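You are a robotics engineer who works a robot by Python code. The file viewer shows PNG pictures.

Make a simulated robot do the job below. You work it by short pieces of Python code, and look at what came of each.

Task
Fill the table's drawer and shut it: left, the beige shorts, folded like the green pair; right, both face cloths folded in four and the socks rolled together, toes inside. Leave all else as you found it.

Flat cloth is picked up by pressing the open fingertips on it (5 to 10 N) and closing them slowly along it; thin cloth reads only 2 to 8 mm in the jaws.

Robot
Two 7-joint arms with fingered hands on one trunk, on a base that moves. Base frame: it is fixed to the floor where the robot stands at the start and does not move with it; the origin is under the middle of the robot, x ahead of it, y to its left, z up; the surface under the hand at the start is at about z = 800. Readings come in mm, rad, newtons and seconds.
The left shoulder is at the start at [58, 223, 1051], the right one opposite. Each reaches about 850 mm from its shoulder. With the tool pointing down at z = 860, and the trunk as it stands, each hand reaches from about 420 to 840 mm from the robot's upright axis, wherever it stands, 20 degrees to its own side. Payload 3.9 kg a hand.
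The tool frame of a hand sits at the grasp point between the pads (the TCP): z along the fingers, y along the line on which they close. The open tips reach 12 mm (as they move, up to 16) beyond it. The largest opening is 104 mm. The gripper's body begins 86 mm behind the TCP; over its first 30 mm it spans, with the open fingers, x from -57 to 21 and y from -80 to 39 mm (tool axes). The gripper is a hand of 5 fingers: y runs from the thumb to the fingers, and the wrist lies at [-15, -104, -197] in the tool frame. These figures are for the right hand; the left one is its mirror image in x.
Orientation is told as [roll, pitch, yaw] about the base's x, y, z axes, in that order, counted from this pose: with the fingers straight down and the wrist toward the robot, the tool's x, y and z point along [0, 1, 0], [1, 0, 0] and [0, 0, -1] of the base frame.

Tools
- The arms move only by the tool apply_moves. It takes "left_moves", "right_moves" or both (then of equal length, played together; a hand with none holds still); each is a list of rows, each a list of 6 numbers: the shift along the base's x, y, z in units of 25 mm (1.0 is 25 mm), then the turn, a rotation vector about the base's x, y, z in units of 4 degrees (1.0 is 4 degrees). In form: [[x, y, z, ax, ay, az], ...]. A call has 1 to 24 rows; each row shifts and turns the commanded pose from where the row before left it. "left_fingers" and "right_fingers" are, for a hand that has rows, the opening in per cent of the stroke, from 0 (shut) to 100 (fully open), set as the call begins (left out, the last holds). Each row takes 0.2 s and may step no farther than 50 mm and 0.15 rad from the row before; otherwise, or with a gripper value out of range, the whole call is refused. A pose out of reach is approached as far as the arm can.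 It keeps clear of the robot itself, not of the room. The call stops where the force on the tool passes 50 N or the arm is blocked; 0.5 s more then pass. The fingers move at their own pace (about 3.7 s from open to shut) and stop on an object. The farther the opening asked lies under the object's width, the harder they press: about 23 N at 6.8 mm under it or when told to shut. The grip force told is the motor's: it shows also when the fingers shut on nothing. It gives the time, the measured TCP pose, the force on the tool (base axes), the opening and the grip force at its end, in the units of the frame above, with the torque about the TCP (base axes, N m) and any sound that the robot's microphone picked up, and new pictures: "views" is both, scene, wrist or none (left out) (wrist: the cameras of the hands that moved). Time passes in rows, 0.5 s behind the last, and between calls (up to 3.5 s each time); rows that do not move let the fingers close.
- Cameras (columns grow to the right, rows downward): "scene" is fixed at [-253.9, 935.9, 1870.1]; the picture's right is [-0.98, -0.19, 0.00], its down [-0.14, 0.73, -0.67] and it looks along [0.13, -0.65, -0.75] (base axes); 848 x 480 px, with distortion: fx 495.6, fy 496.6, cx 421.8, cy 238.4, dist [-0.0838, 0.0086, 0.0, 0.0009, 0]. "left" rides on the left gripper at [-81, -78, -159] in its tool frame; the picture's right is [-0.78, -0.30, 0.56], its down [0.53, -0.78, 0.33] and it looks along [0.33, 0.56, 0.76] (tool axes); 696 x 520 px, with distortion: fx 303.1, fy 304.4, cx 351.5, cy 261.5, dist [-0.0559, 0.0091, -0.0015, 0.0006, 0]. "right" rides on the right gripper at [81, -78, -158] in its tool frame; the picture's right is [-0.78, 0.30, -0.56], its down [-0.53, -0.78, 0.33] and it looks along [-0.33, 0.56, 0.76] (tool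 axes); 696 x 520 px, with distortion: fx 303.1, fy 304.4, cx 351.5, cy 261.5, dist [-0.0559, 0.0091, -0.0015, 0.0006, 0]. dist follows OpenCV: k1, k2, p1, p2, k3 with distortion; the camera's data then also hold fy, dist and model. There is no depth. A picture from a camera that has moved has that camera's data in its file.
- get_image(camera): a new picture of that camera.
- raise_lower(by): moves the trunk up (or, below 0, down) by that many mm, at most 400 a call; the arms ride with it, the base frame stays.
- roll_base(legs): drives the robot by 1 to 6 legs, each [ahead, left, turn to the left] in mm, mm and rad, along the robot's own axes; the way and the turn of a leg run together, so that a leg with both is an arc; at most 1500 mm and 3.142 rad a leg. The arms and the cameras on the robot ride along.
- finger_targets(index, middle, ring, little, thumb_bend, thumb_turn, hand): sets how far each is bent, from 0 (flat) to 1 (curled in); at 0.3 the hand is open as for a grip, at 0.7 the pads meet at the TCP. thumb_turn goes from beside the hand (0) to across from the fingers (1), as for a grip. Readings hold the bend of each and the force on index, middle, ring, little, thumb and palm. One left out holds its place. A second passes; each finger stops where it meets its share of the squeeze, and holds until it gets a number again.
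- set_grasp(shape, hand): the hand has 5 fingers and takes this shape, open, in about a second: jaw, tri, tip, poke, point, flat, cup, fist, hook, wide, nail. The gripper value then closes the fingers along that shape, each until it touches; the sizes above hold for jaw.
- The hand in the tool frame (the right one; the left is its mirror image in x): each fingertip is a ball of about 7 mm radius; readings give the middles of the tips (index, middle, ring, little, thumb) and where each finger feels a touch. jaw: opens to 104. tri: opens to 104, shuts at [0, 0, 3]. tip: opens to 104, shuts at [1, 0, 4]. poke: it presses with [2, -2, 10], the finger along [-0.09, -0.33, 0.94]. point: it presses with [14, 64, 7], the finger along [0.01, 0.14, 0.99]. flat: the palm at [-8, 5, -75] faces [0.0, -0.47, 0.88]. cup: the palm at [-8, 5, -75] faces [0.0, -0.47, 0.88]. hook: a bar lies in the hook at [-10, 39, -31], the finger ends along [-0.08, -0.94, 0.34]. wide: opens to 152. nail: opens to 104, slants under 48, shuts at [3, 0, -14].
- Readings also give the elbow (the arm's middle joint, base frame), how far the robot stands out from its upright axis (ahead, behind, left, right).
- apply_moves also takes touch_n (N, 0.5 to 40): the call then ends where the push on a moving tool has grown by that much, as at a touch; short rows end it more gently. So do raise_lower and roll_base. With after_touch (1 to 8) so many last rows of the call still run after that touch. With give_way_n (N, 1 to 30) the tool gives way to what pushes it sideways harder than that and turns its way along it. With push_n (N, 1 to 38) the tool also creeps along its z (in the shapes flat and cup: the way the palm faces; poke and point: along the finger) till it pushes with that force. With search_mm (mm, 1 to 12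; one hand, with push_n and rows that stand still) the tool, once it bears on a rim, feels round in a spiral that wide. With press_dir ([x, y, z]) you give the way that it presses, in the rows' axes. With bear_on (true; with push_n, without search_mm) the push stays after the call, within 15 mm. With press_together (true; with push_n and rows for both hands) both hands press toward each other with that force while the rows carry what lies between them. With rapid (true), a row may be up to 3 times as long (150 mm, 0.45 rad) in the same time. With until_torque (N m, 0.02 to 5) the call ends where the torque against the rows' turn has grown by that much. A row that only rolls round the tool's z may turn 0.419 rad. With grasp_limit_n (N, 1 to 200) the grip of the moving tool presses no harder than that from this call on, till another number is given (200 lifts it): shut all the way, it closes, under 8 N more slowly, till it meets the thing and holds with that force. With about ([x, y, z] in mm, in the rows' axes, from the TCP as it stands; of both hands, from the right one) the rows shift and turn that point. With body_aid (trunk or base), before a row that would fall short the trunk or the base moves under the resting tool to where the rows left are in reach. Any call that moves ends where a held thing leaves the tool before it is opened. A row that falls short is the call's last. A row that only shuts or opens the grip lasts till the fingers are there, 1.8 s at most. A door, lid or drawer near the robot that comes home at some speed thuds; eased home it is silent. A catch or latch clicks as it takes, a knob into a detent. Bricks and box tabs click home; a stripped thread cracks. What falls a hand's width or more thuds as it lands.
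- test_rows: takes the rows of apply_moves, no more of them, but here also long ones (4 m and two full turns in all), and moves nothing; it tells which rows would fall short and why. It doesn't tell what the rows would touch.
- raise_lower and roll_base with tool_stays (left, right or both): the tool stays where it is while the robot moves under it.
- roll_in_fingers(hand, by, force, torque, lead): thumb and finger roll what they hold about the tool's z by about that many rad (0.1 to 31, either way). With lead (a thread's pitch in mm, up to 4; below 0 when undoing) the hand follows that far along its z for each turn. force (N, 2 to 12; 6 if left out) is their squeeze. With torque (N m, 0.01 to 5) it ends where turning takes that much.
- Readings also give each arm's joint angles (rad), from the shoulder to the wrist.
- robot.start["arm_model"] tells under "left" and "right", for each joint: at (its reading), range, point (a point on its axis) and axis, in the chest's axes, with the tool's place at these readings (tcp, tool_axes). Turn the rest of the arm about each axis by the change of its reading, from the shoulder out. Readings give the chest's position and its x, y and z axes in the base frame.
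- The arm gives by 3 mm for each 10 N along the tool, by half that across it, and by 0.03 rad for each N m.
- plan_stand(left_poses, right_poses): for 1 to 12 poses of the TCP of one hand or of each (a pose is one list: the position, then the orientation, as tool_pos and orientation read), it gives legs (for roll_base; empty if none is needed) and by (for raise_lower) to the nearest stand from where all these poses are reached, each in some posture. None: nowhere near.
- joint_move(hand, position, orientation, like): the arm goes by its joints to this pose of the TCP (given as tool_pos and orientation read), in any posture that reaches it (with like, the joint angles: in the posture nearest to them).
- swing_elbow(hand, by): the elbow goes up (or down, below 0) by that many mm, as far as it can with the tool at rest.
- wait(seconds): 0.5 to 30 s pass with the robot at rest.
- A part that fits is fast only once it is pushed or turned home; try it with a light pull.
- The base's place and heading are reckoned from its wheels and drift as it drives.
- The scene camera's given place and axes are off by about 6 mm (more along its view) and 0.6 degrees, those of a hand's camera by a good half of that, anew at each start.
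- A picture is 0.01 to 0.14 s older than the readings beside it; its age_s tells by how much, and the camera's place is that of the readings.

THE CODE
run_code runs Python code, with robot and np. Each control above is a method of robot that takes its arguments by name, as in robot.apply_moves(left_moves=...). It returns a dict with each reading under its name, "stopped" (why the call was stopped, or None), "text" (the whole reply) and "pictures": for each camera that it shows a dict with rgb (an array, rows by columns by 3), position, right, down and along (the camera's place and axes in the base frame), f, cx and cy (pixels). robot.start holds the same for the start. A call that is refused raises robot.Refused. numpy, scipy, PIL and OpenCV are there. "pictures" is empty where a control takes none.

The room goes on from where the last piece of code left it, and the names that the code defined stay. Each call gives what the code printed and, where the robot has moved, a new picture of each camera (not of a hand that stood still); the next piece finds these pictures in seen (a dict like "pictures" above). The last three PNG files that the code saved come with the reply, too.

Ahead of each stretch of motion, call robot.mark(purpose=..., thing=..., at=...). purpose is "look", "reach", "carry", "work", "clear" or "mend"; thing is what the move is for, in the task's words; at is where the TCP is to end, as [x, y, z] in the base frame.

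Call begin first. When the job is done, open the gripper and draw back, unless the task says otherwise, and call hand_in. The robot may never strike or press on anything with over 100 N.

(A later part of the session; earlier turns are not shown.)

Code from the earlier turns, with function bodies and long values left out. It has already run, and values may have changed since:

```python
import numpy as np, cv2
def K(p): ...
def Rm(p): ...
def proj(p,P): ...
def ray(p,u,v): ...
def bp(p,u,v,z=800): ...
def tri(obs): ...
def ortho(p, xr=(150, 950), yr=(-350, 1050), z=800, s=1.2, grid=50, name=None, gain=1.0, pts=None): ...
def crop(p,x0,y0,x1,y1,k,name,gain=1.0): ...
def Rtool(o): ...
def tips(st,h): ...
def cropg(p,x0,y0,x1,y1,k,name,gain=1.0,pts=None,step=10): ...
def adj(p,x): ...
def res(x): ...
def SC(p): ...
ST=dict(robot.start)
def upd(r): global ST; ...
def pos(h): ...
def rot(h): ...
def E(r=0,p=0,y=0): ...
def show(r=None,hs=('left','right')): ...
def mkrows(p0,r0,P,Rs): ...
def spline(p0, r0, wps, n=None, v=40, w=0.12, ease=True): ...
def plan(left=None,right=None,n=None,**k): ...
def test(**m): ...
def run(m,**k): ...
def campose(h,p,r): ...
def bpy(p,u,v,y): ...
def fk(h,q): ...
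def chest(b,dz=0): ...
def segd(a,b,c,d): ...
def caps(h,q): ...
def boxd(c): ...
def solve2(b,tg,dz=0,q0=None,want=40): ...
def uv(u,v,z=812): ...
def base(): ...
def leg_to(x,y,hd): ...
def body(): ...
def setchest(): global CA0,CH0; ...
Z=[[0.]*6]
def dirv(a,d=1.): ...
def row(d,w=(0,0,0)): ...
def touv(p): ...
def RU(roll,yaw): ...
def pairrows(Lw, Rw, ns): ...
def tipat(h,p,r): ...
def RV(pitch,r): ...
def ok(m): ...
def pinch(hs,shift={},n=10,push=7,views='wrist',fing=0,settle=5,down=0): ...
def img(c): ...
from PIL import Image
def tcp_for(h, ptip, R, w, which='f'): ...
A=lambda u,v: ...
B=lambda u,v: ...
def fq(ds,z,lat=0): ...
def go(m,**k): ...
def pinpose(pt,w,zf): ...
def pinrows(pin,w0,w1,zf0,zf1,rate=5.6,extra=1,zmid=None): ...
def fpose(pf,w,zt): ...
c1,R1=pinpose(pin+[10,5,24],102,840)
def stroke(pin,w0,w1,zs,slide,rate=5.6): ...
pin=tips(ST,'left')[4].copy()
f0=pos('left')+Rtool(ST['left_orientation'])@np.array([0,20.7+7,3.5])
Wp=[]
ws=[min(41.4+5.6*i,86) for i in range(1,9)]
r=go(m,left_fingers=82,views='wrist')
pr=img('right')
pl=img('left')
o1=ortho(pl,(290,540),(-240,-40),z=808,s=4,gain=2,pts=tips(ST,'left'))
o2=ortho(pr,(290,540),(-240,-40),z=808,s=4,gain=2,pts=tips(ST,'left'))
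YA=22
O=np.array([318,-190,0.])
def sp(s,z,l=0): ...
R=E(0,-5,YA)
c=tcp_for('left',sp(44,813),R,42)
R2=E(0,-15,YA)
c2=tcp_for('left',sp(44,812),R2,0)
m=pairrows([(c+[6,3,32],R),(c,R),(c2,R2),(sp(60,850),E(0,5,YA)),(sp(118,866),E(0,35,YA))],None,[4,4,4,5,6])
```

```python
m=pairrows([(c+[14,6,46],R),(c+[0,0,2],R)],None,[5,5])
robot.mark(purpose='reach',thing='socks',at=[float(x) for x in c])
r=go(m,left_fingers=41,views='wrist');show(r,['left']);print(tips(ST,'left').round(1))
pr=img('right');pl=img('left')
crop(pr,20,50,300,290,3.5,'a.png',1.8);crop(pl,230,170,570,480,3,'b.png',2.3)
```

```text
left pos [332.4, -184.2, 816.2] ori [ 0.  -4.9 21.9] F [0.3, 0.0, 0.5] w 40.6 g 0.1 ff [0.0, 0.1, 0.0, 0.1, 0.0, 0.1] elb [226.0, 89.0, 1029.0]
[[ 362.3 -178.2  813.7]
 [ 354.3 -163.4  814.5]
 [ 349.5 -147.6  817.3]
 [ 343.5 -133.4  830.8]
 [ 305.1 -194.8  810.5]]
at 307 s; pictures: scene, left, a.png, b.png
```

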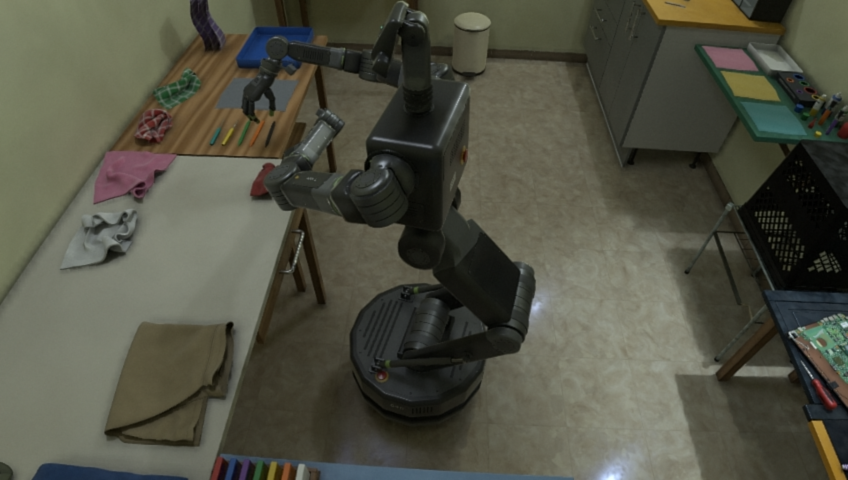

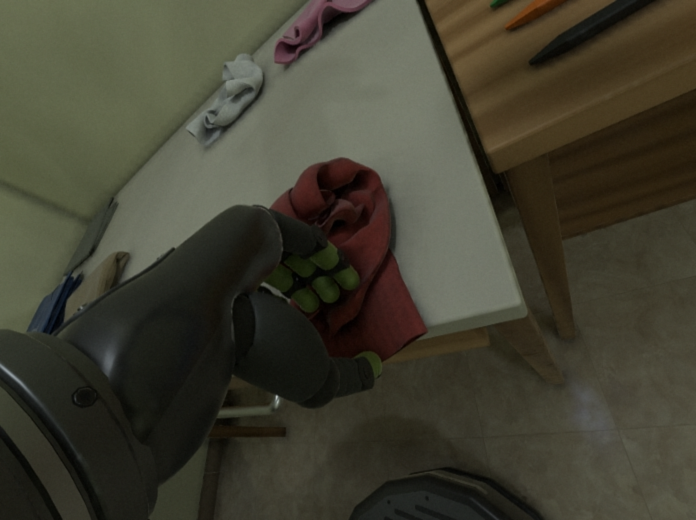

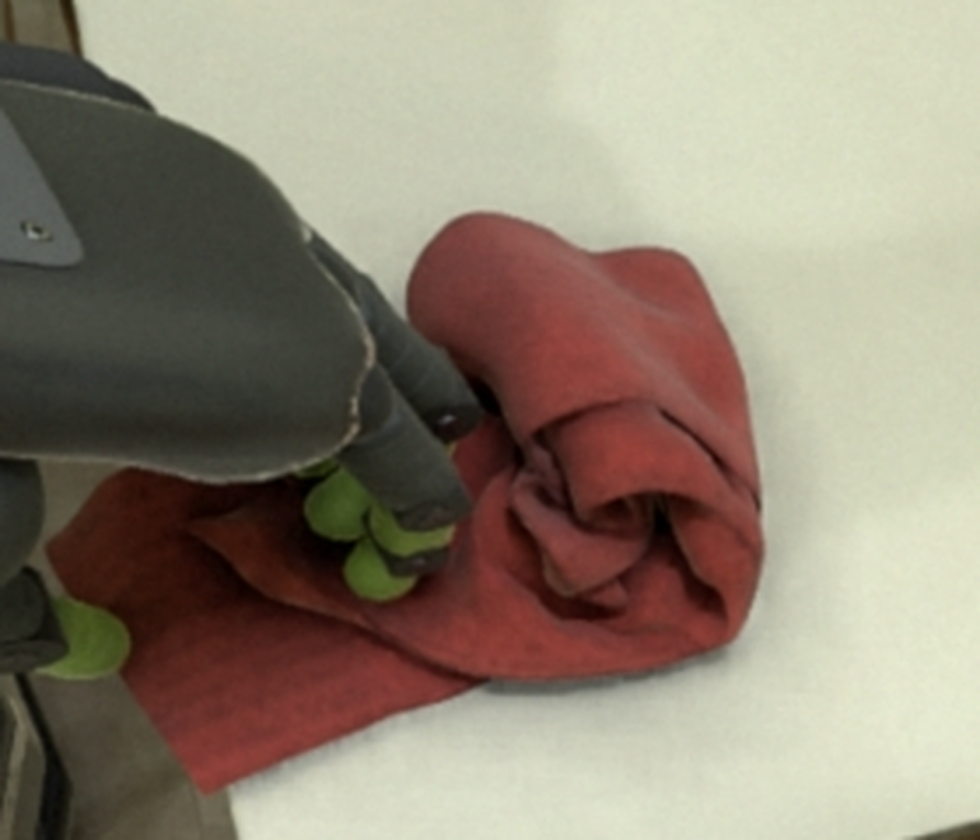

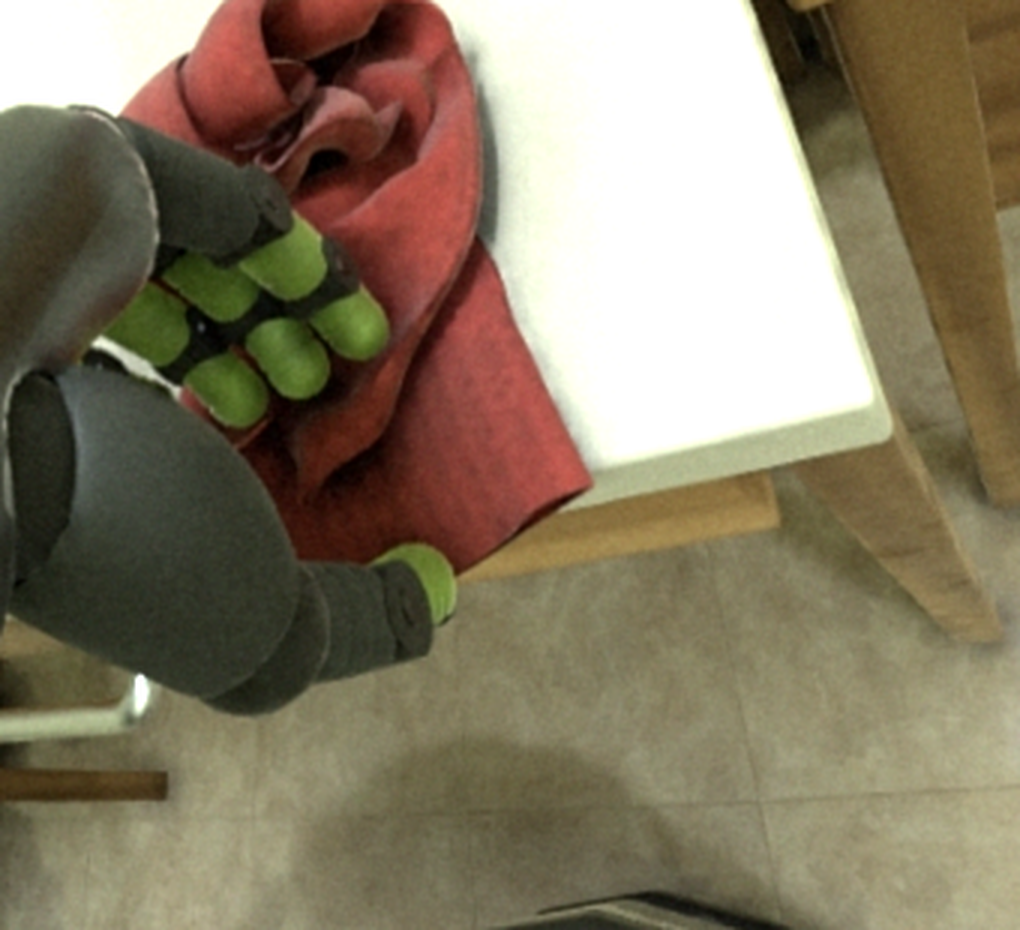

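```python
robot.mark(purpose='work',thing='socks',at=[float(x) for x in c2])
r=upd(robot.apply_moves(left_moves=[row((0,0,-1.0))]*2+Z*2,push_n=4,press_dir=[0,0,-1]));show(r,['left']);T=tips(ST,'left');print(T.round(1))
f0=pos('left')+Rtool(ST['left_orientation'])@np.array([0,20.3+7,3.5]);print(f0)
zt=max(T[4][2],808.0)
Wp=[]
for i in range(1,9):
    w=max(40.6-5.3*i,0);Wp.append(fpose(f0,w,zt))
print([np.round(R.as_euler('xyz',degrees=True)[1]) for _,R in Wp])
Wp+=[Wp[-1]]*2
m={'left_moves':mkrows(pos('left'),rot('left'),np.array([w[0] for w in Wp]),[w[1] for w in Wp])}
r=go(m,left_fingers=0,push_n=4,press_dir=[0,0,-1],views='wrist');show(r,['left']);print(tips(ST,'left').round(1))
pr=img('right');pl=img('left')
crop(pr,20,50,300,290,3.5,'a.png',1.8);crop(pl,230,170,570,480,3,'b.png',2.3)
```

```text
left pos [333.1, -184.3, 812.5] ori [ 0.  -5.1 21.9] F [0.6, 0.6, 3.9] w 42.1 g 0.0 ff [0.0, 0.0, 0.1, 0.0, 0.1, 0.1] elb [225.0, 88.0, 1027.0]
[[ 362.2 -179.2  811.2]
 [ 355.  -163.4  810.9]
 [ 350.2 -147.7  813.7]
 [ 344.2 -133.5  827.2]
 [ 305.8 -194.9  806.7]]
[ 358.6206454  -174.04749824  811.44034626]
[np.float64(-4.0), np.float64(-5.0), np.float64(-6.0), np.float64(-7.0), np.float64(-8.0), np.float64(-10.0), np.float64(-12.0), np.float64(-15.0)]
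left pos [351.5, -176.1, 817.4] ori [  0.  -14.8  22.1] F [0.0, -0.1, 0.8] w 0.0 g 23.1 ff [0.0, 0.1, 0.1, 0.0, 0.1, 0.1] elb [223.0, 82.0, 1030.0]
[[ 353.9 -181.7  814.3]
 [ 346.6 -165.3  814.1]
 [ 341.3 -150.   816.6]
 [ 334.6 -138.   829.8]
 [ 341.9 -179.   811.9]]
at 310 s; pictures: scene, left, a.png, b.png
```

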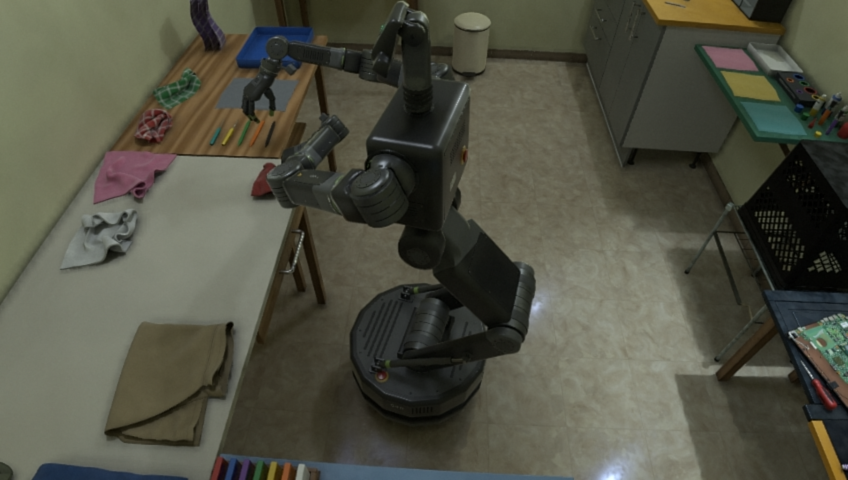

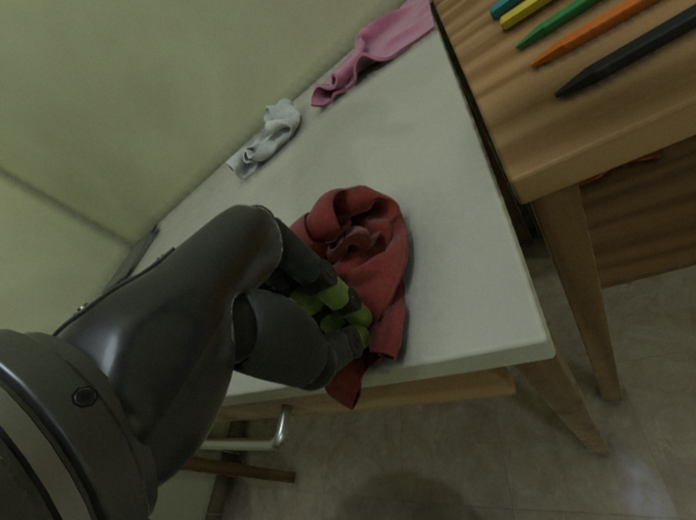

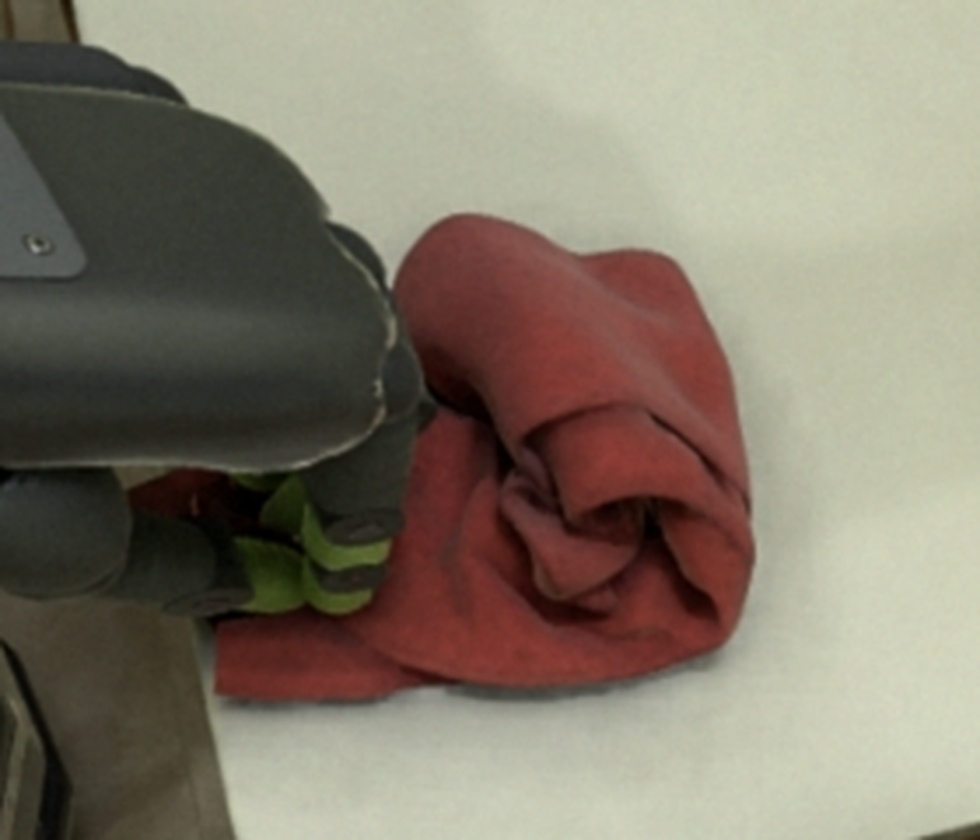

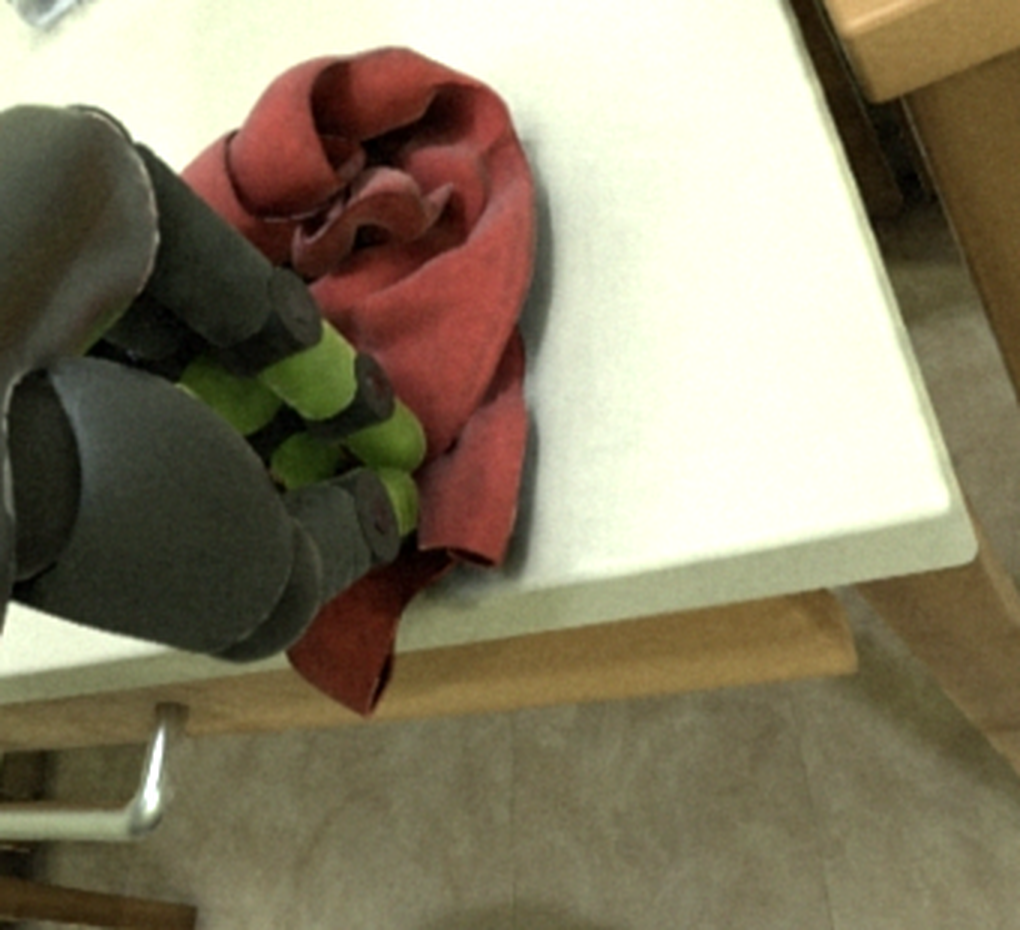

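```python
p=pos('left');pa=p+dirv(YA,6)+[0,0,24]
robot.mark(purpose='work',thing='socks',at=[float(x) for x in pa])
r=go(plan(left=[(pa,E(0,-6,YA))],n=4),views='wrist');show(r,['left'])
pr=img('right');pl=img('left')
crop(pr,20,50,300,290,3.5,'a.png',1.8);crop(pl,230,170,570,480,3,'b.png',2.3)
```

```text
left pos [356.6, -175.0, 841.2] ori [-0.2 -6.3 22.2] F [0.1, 0.2, 0.1] w 0.0 g 22.9 ff [0.0, 0.1, 0.0, 0.1, 0.0, 0.0] elb [235.0, 97.0, 1040.0]
at 312 s; pictures: scene, left, a.png, b.png
```

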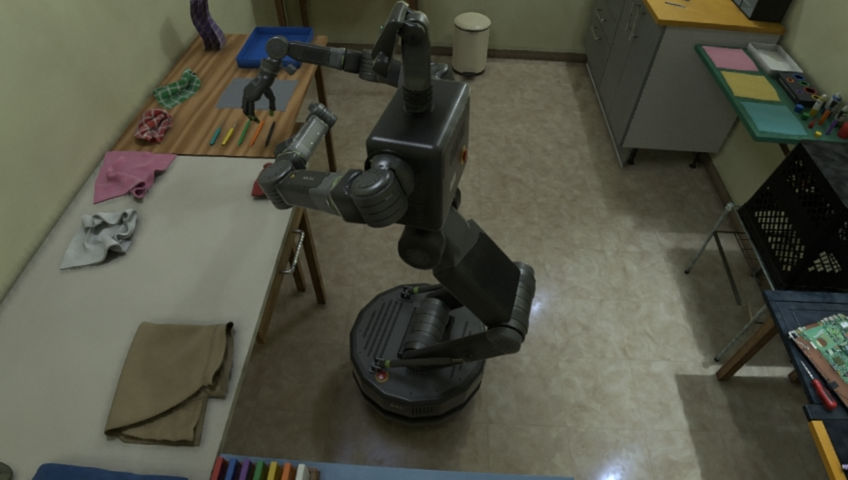

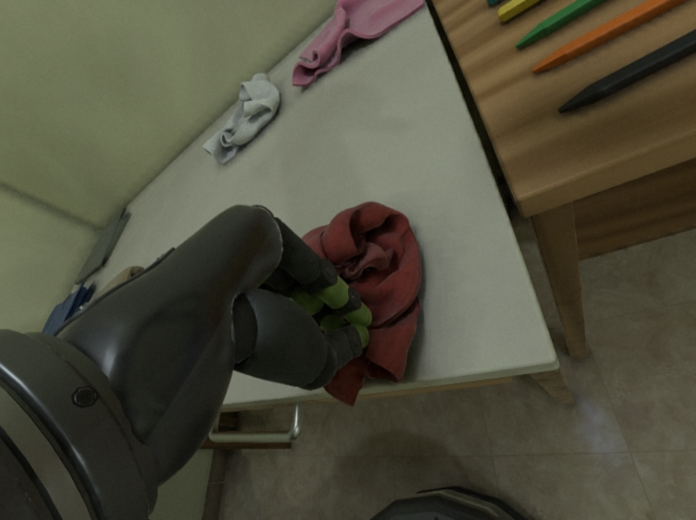

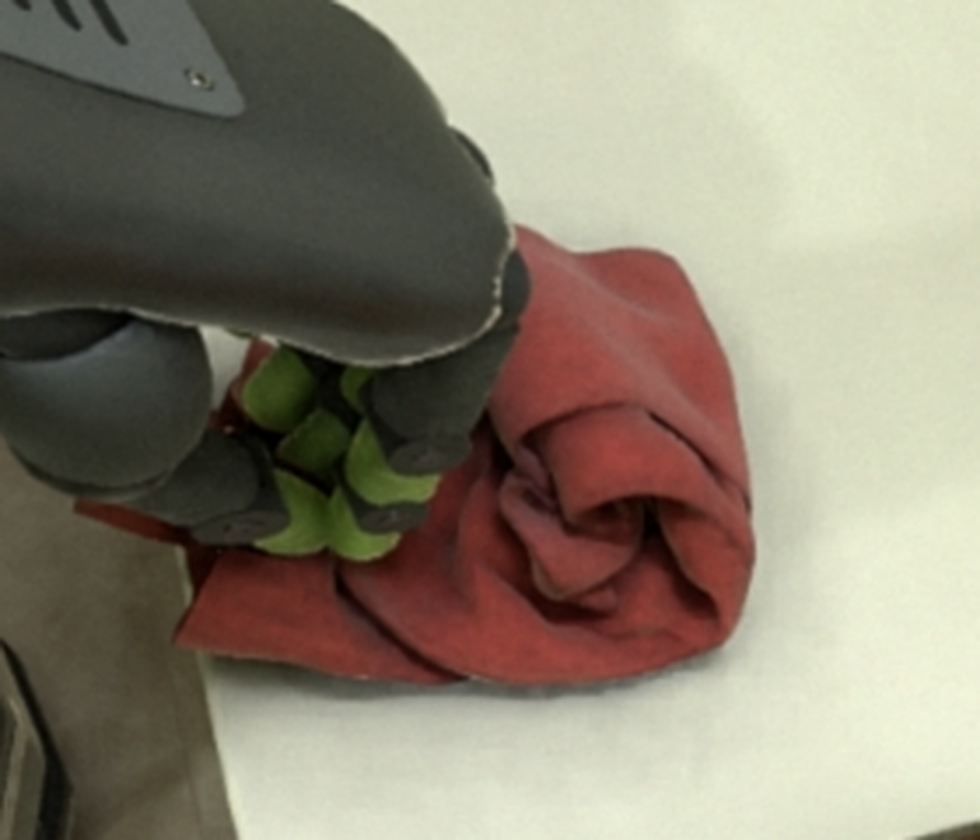

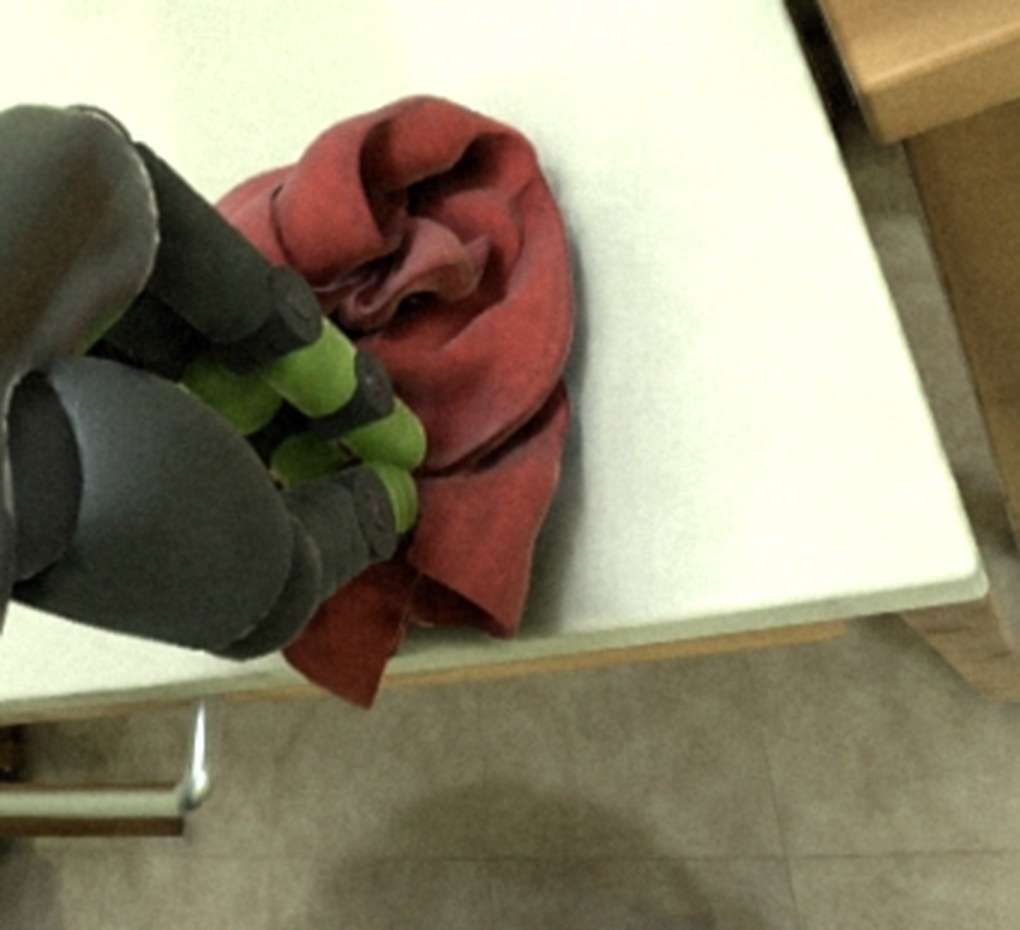

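```python
m=pairrows([(sp(60,864),E(0,12,YA)),(sp(88,871),E(0,30,YA)),(sp(104,869),E(0,40,YA))],None,[4,4,3])
robot.mark(purpose='work',thing='socks',at=[float(x) for x in sp(104,869)])
r=go(m,views='wrist');show(r,['left']);print(tips(ST,'left').round(1))
pr=img('right');pl=img('left')
crop(pr,40,20,320,260,3.5,'a.png',1.8);crop(pl,230,200,570,510,3,'b.png',2.3)
```

```text
left pos [414.7, -151.0, 868.7] ori [ 0.1 40.  21.8] F [0.1, 0.1, 0.0] w 0.0 g 23.2 ff [0.0, 0.0, 0.0, 0.0, 0.0, 0.1] elb [262.0, 120.0, 1100.0]
[[ 415.3 -157.4  866.2]
 [ 407.5 -141.   867.2]
 [ 403.9 -125.2  868. ]
 [ 408.  -108.8  877. ]
 [ 405.9 -152.7  873. ]]
at 315 s; pictures: scene, left, a.png, b.png
```

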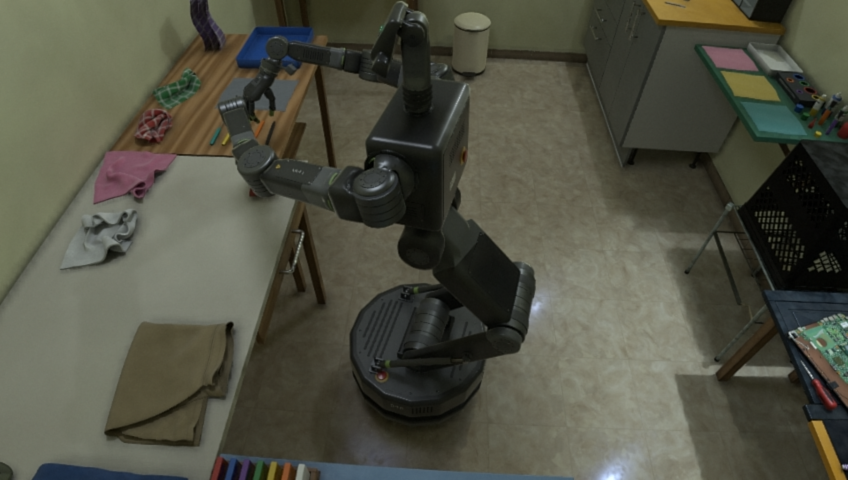

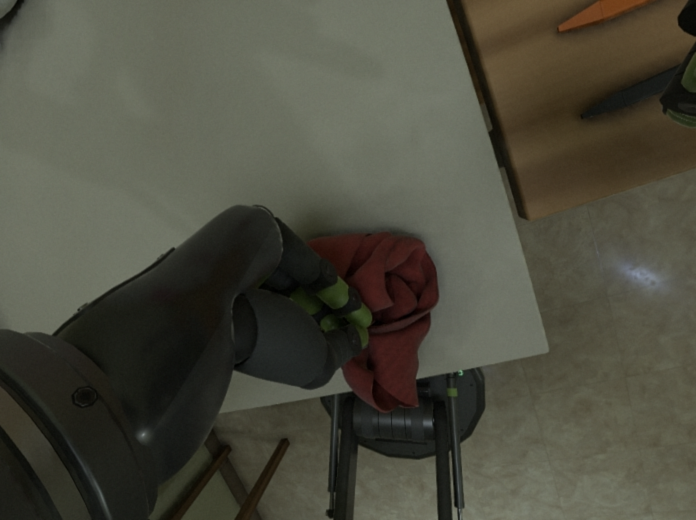

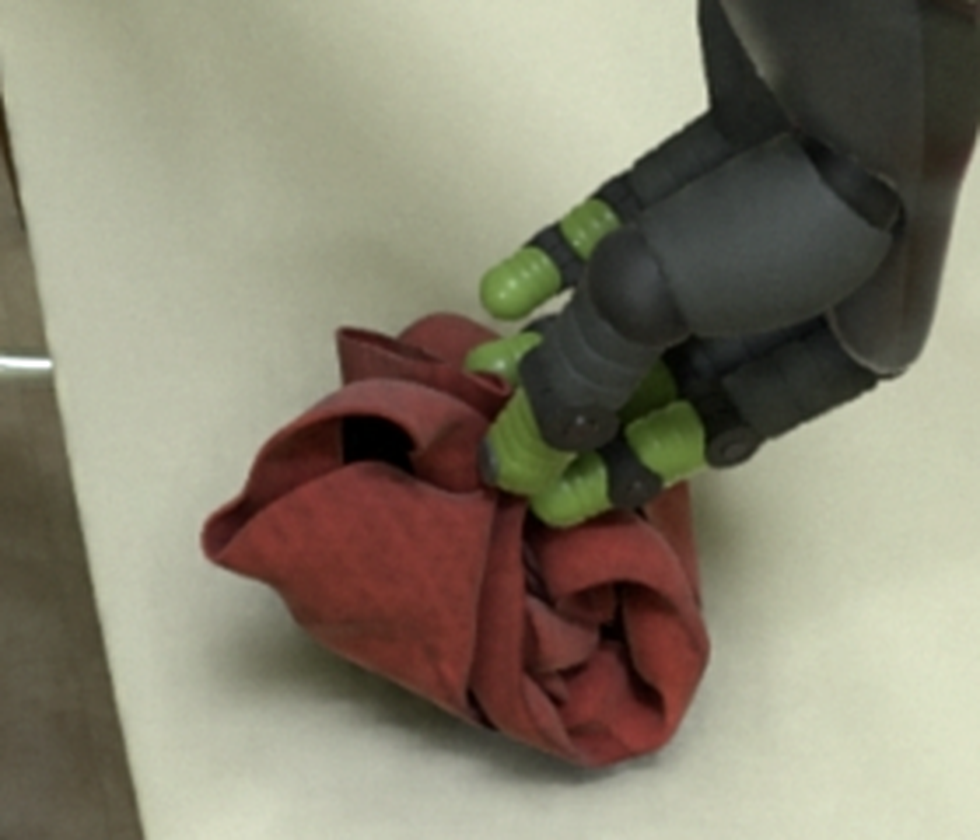

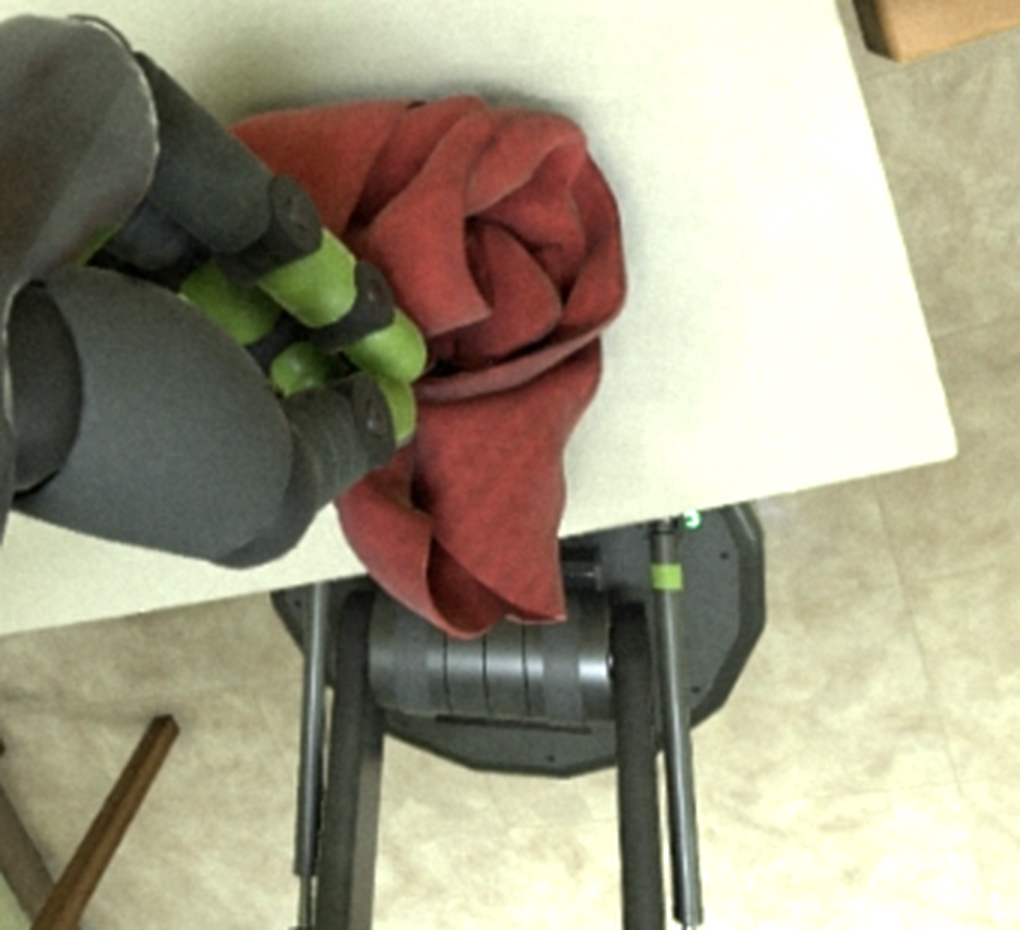

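```python
pa=np.array([520,-60,1085.])
m=plan(left=[(np.array([440,-138,935.]),E(0,28,20)),(np.array([480,-105,1015.]),E(0,10,14)),(pa,E(0,-5,8))],n=14)
robot.mark(purpose='mend',thing='socks',at=[float(x) for x in pa])
r=go(m,views='both');show(r,['left'])
pr=img('right');pl=img('left');ps=img('scene')
Image.fromarray(np.clip(pr['rgb']*1.8,0,255).astype('uint8')).save('a.png');crop(ps,150,60,330,240,5,'b.png',1.8)
```

```text
left pos [520.5, -59.4, 1085.9] ori [ 0.3 -5.1  8. ] F [-0.1, 0.0, -0.3] w 0.0 g 23.1 ff [0.0, 0.1, 0.1, 0.0, 0.1, 0.0] elb [276.0, 214.0, 1231.0]
at 319 s; pictures: scene, left, a.png, b.png
```

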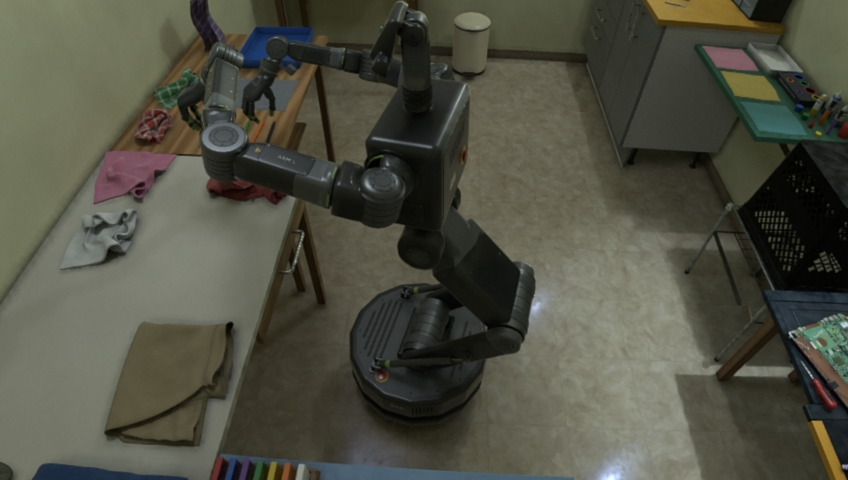

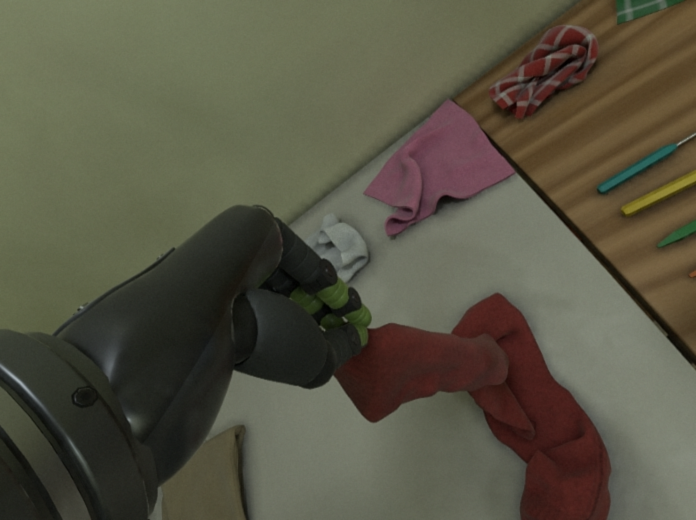

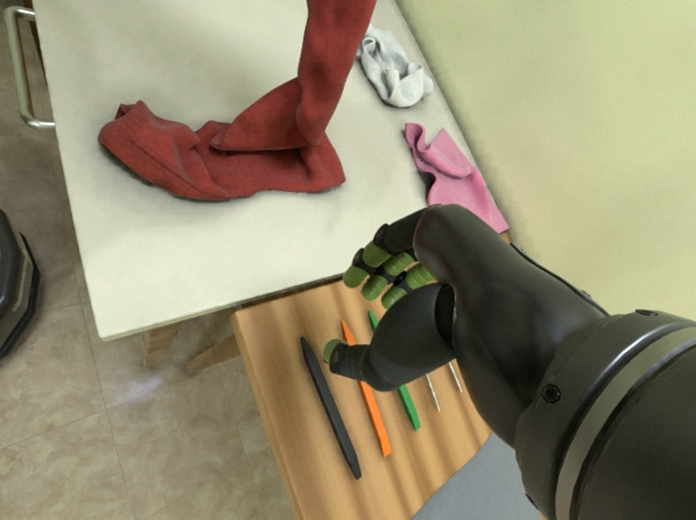

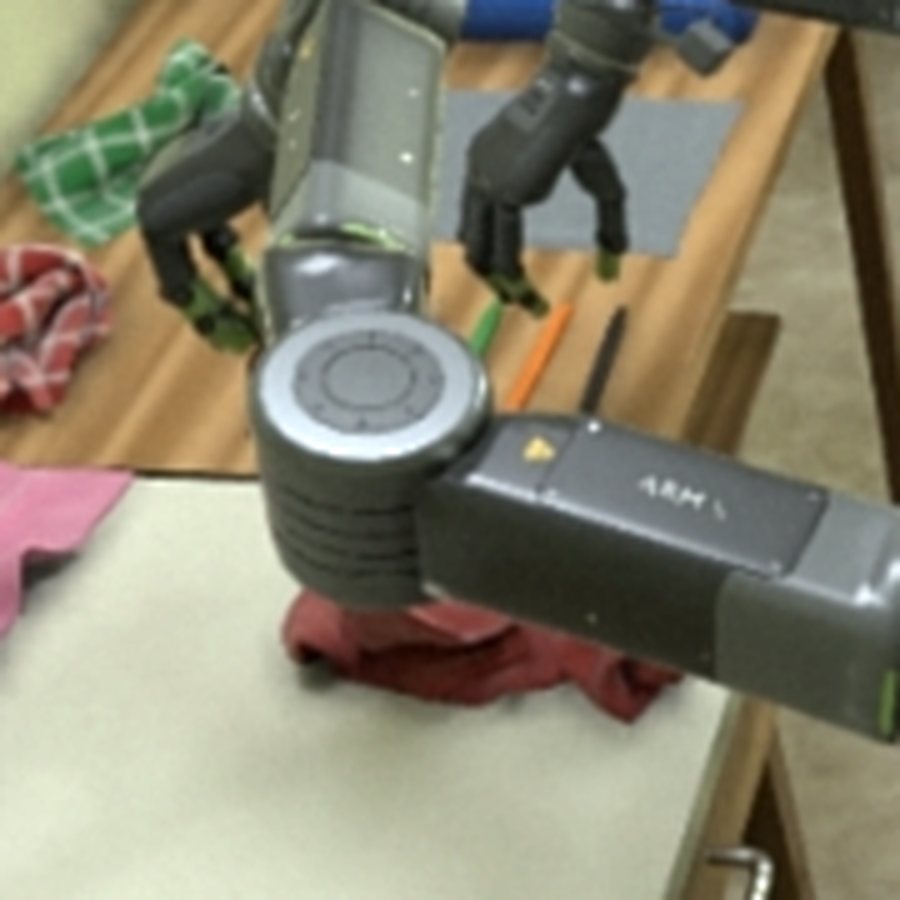

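```python
o1=ortho(pl,(300,700),(-260,20),z=808,s=2.8,gain=2)
o2=ortho(pr,(300,700),(-260,20),z=808,s=2.8,gain=2)
Image.fromarray(np.hstack([o1,o2])).save('c.png')
crop(pr,70,0,400,230,3.5,'a.png',1.8);crop(pl,320,270,650,520,3.3,'b.png',2.3)
```

```text
at 319 s; pictures: c.png, a.png, b.png
```

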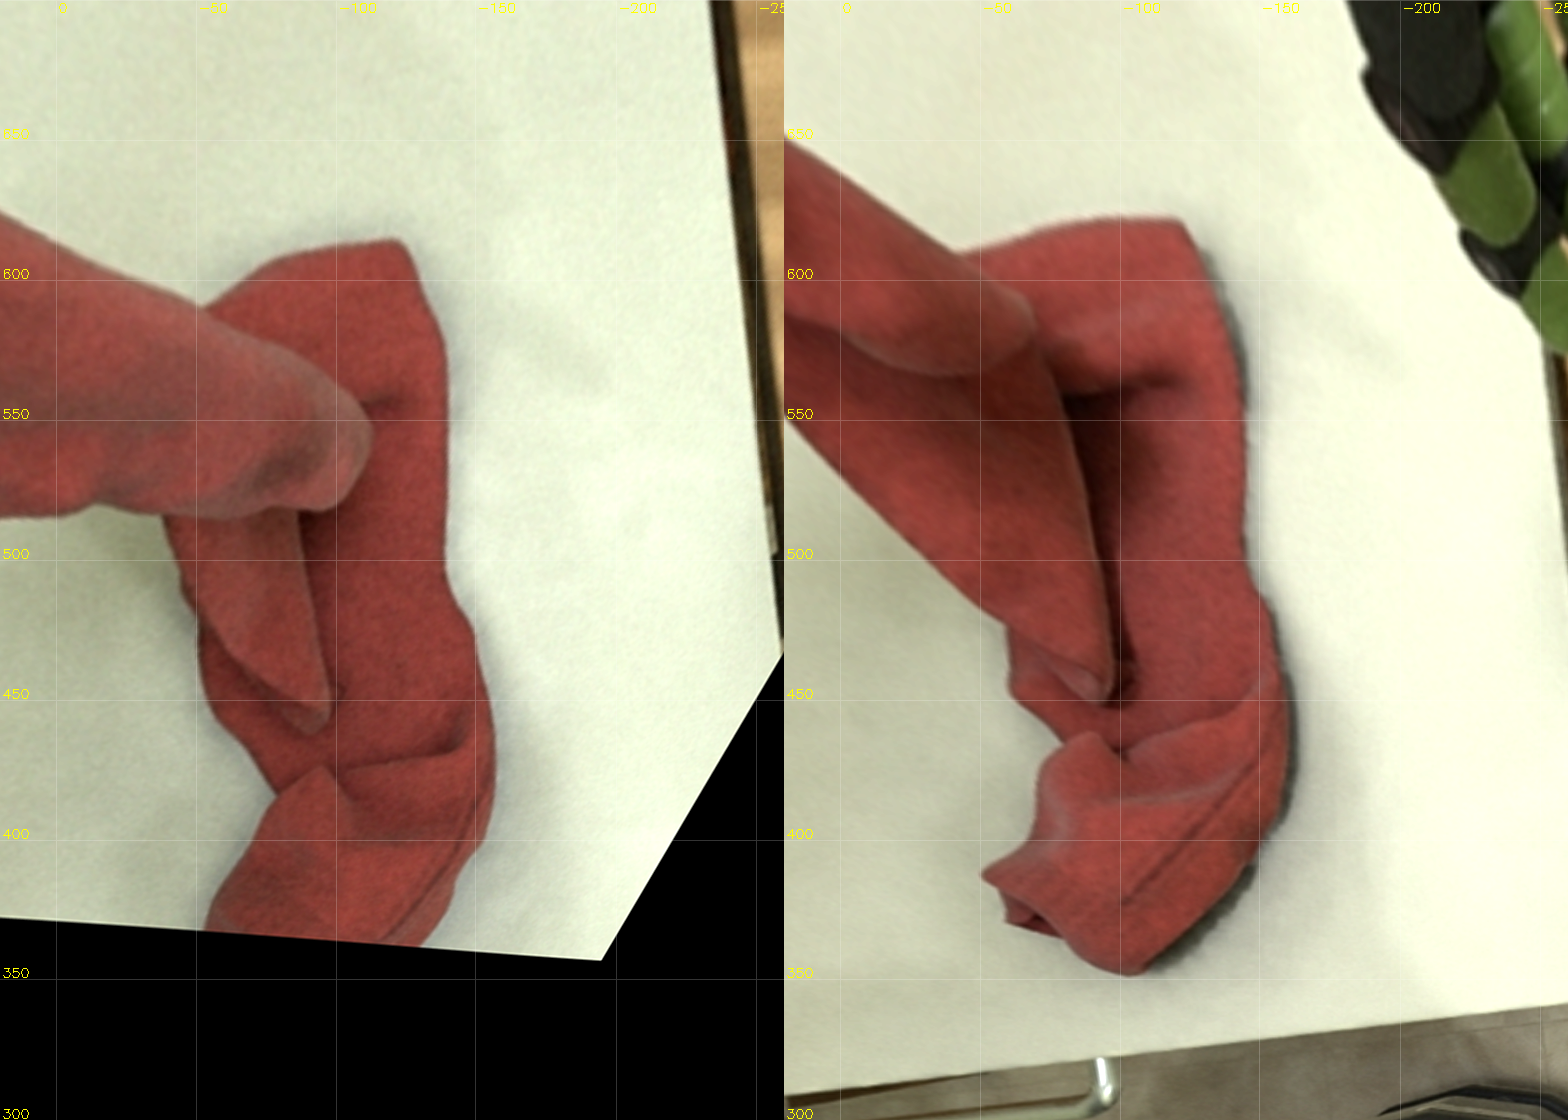

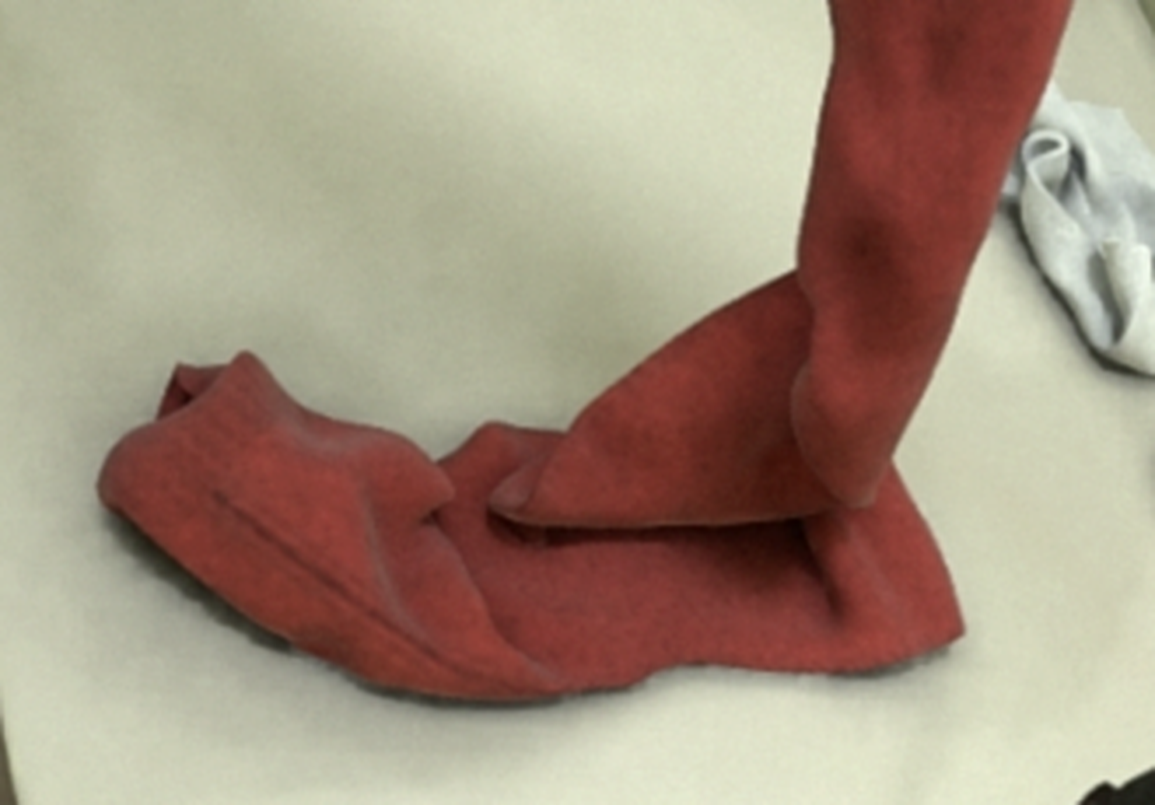

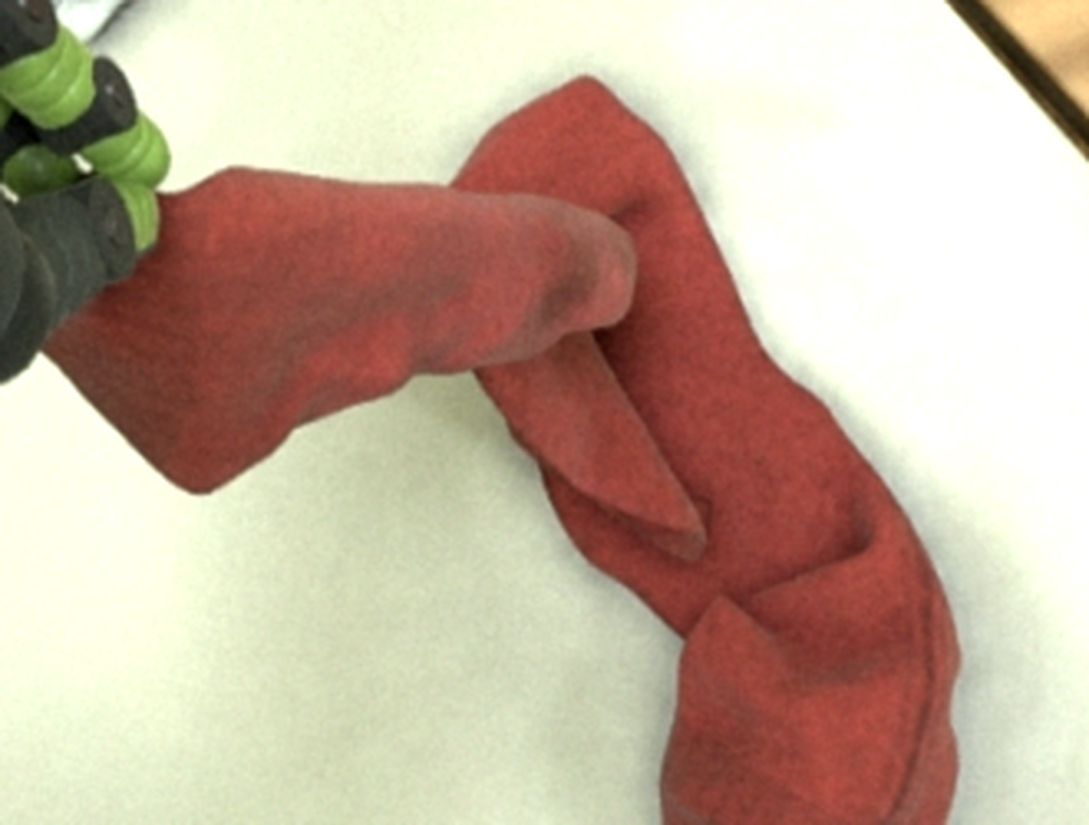

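```python
P0=robot.start['pictures'];print(P0.keys())
os_=[]
for k in P0:
    p=SC(P0[k]) if k=='scene' else P0[k]
    os_.append(ortho(p,(300,850),(-280,300),z=803,s=1.3,gain=1.8))
Image.fromarray(np.hstack(os_)).save('a.png')
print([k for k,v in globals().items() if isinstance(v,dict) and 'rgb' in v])
```

```text
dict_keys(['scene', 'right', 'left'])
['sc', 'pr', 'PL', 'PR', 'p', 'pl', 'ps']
at 319 s; pictures: none, as the robot has not moved
```

```python
import os;print(os.getcwd(),sorted(os.listdir('.'))[:60])
Image.fromarray(np.hstack(os_)).save('start_socks.png');print(os.path.abspath('start_socks.png'))
```

```text
/workdir/runs/start0 ['.link', '.mark', '.new', '.shown', 'a.png', 'b.png', 'c.png', 'c0.png', 'c1.png', 'c2.png', 'l.png', 'now.json', 'o0.png', 'o1.png', 'o2.png', 'pics', 'printed.txt', 'r.png', 's.png', 's0.png', 's1.png']
/workdir/runs/start0/start_socks.png
at 319 s; pictures: none, as the robot has not moved
```

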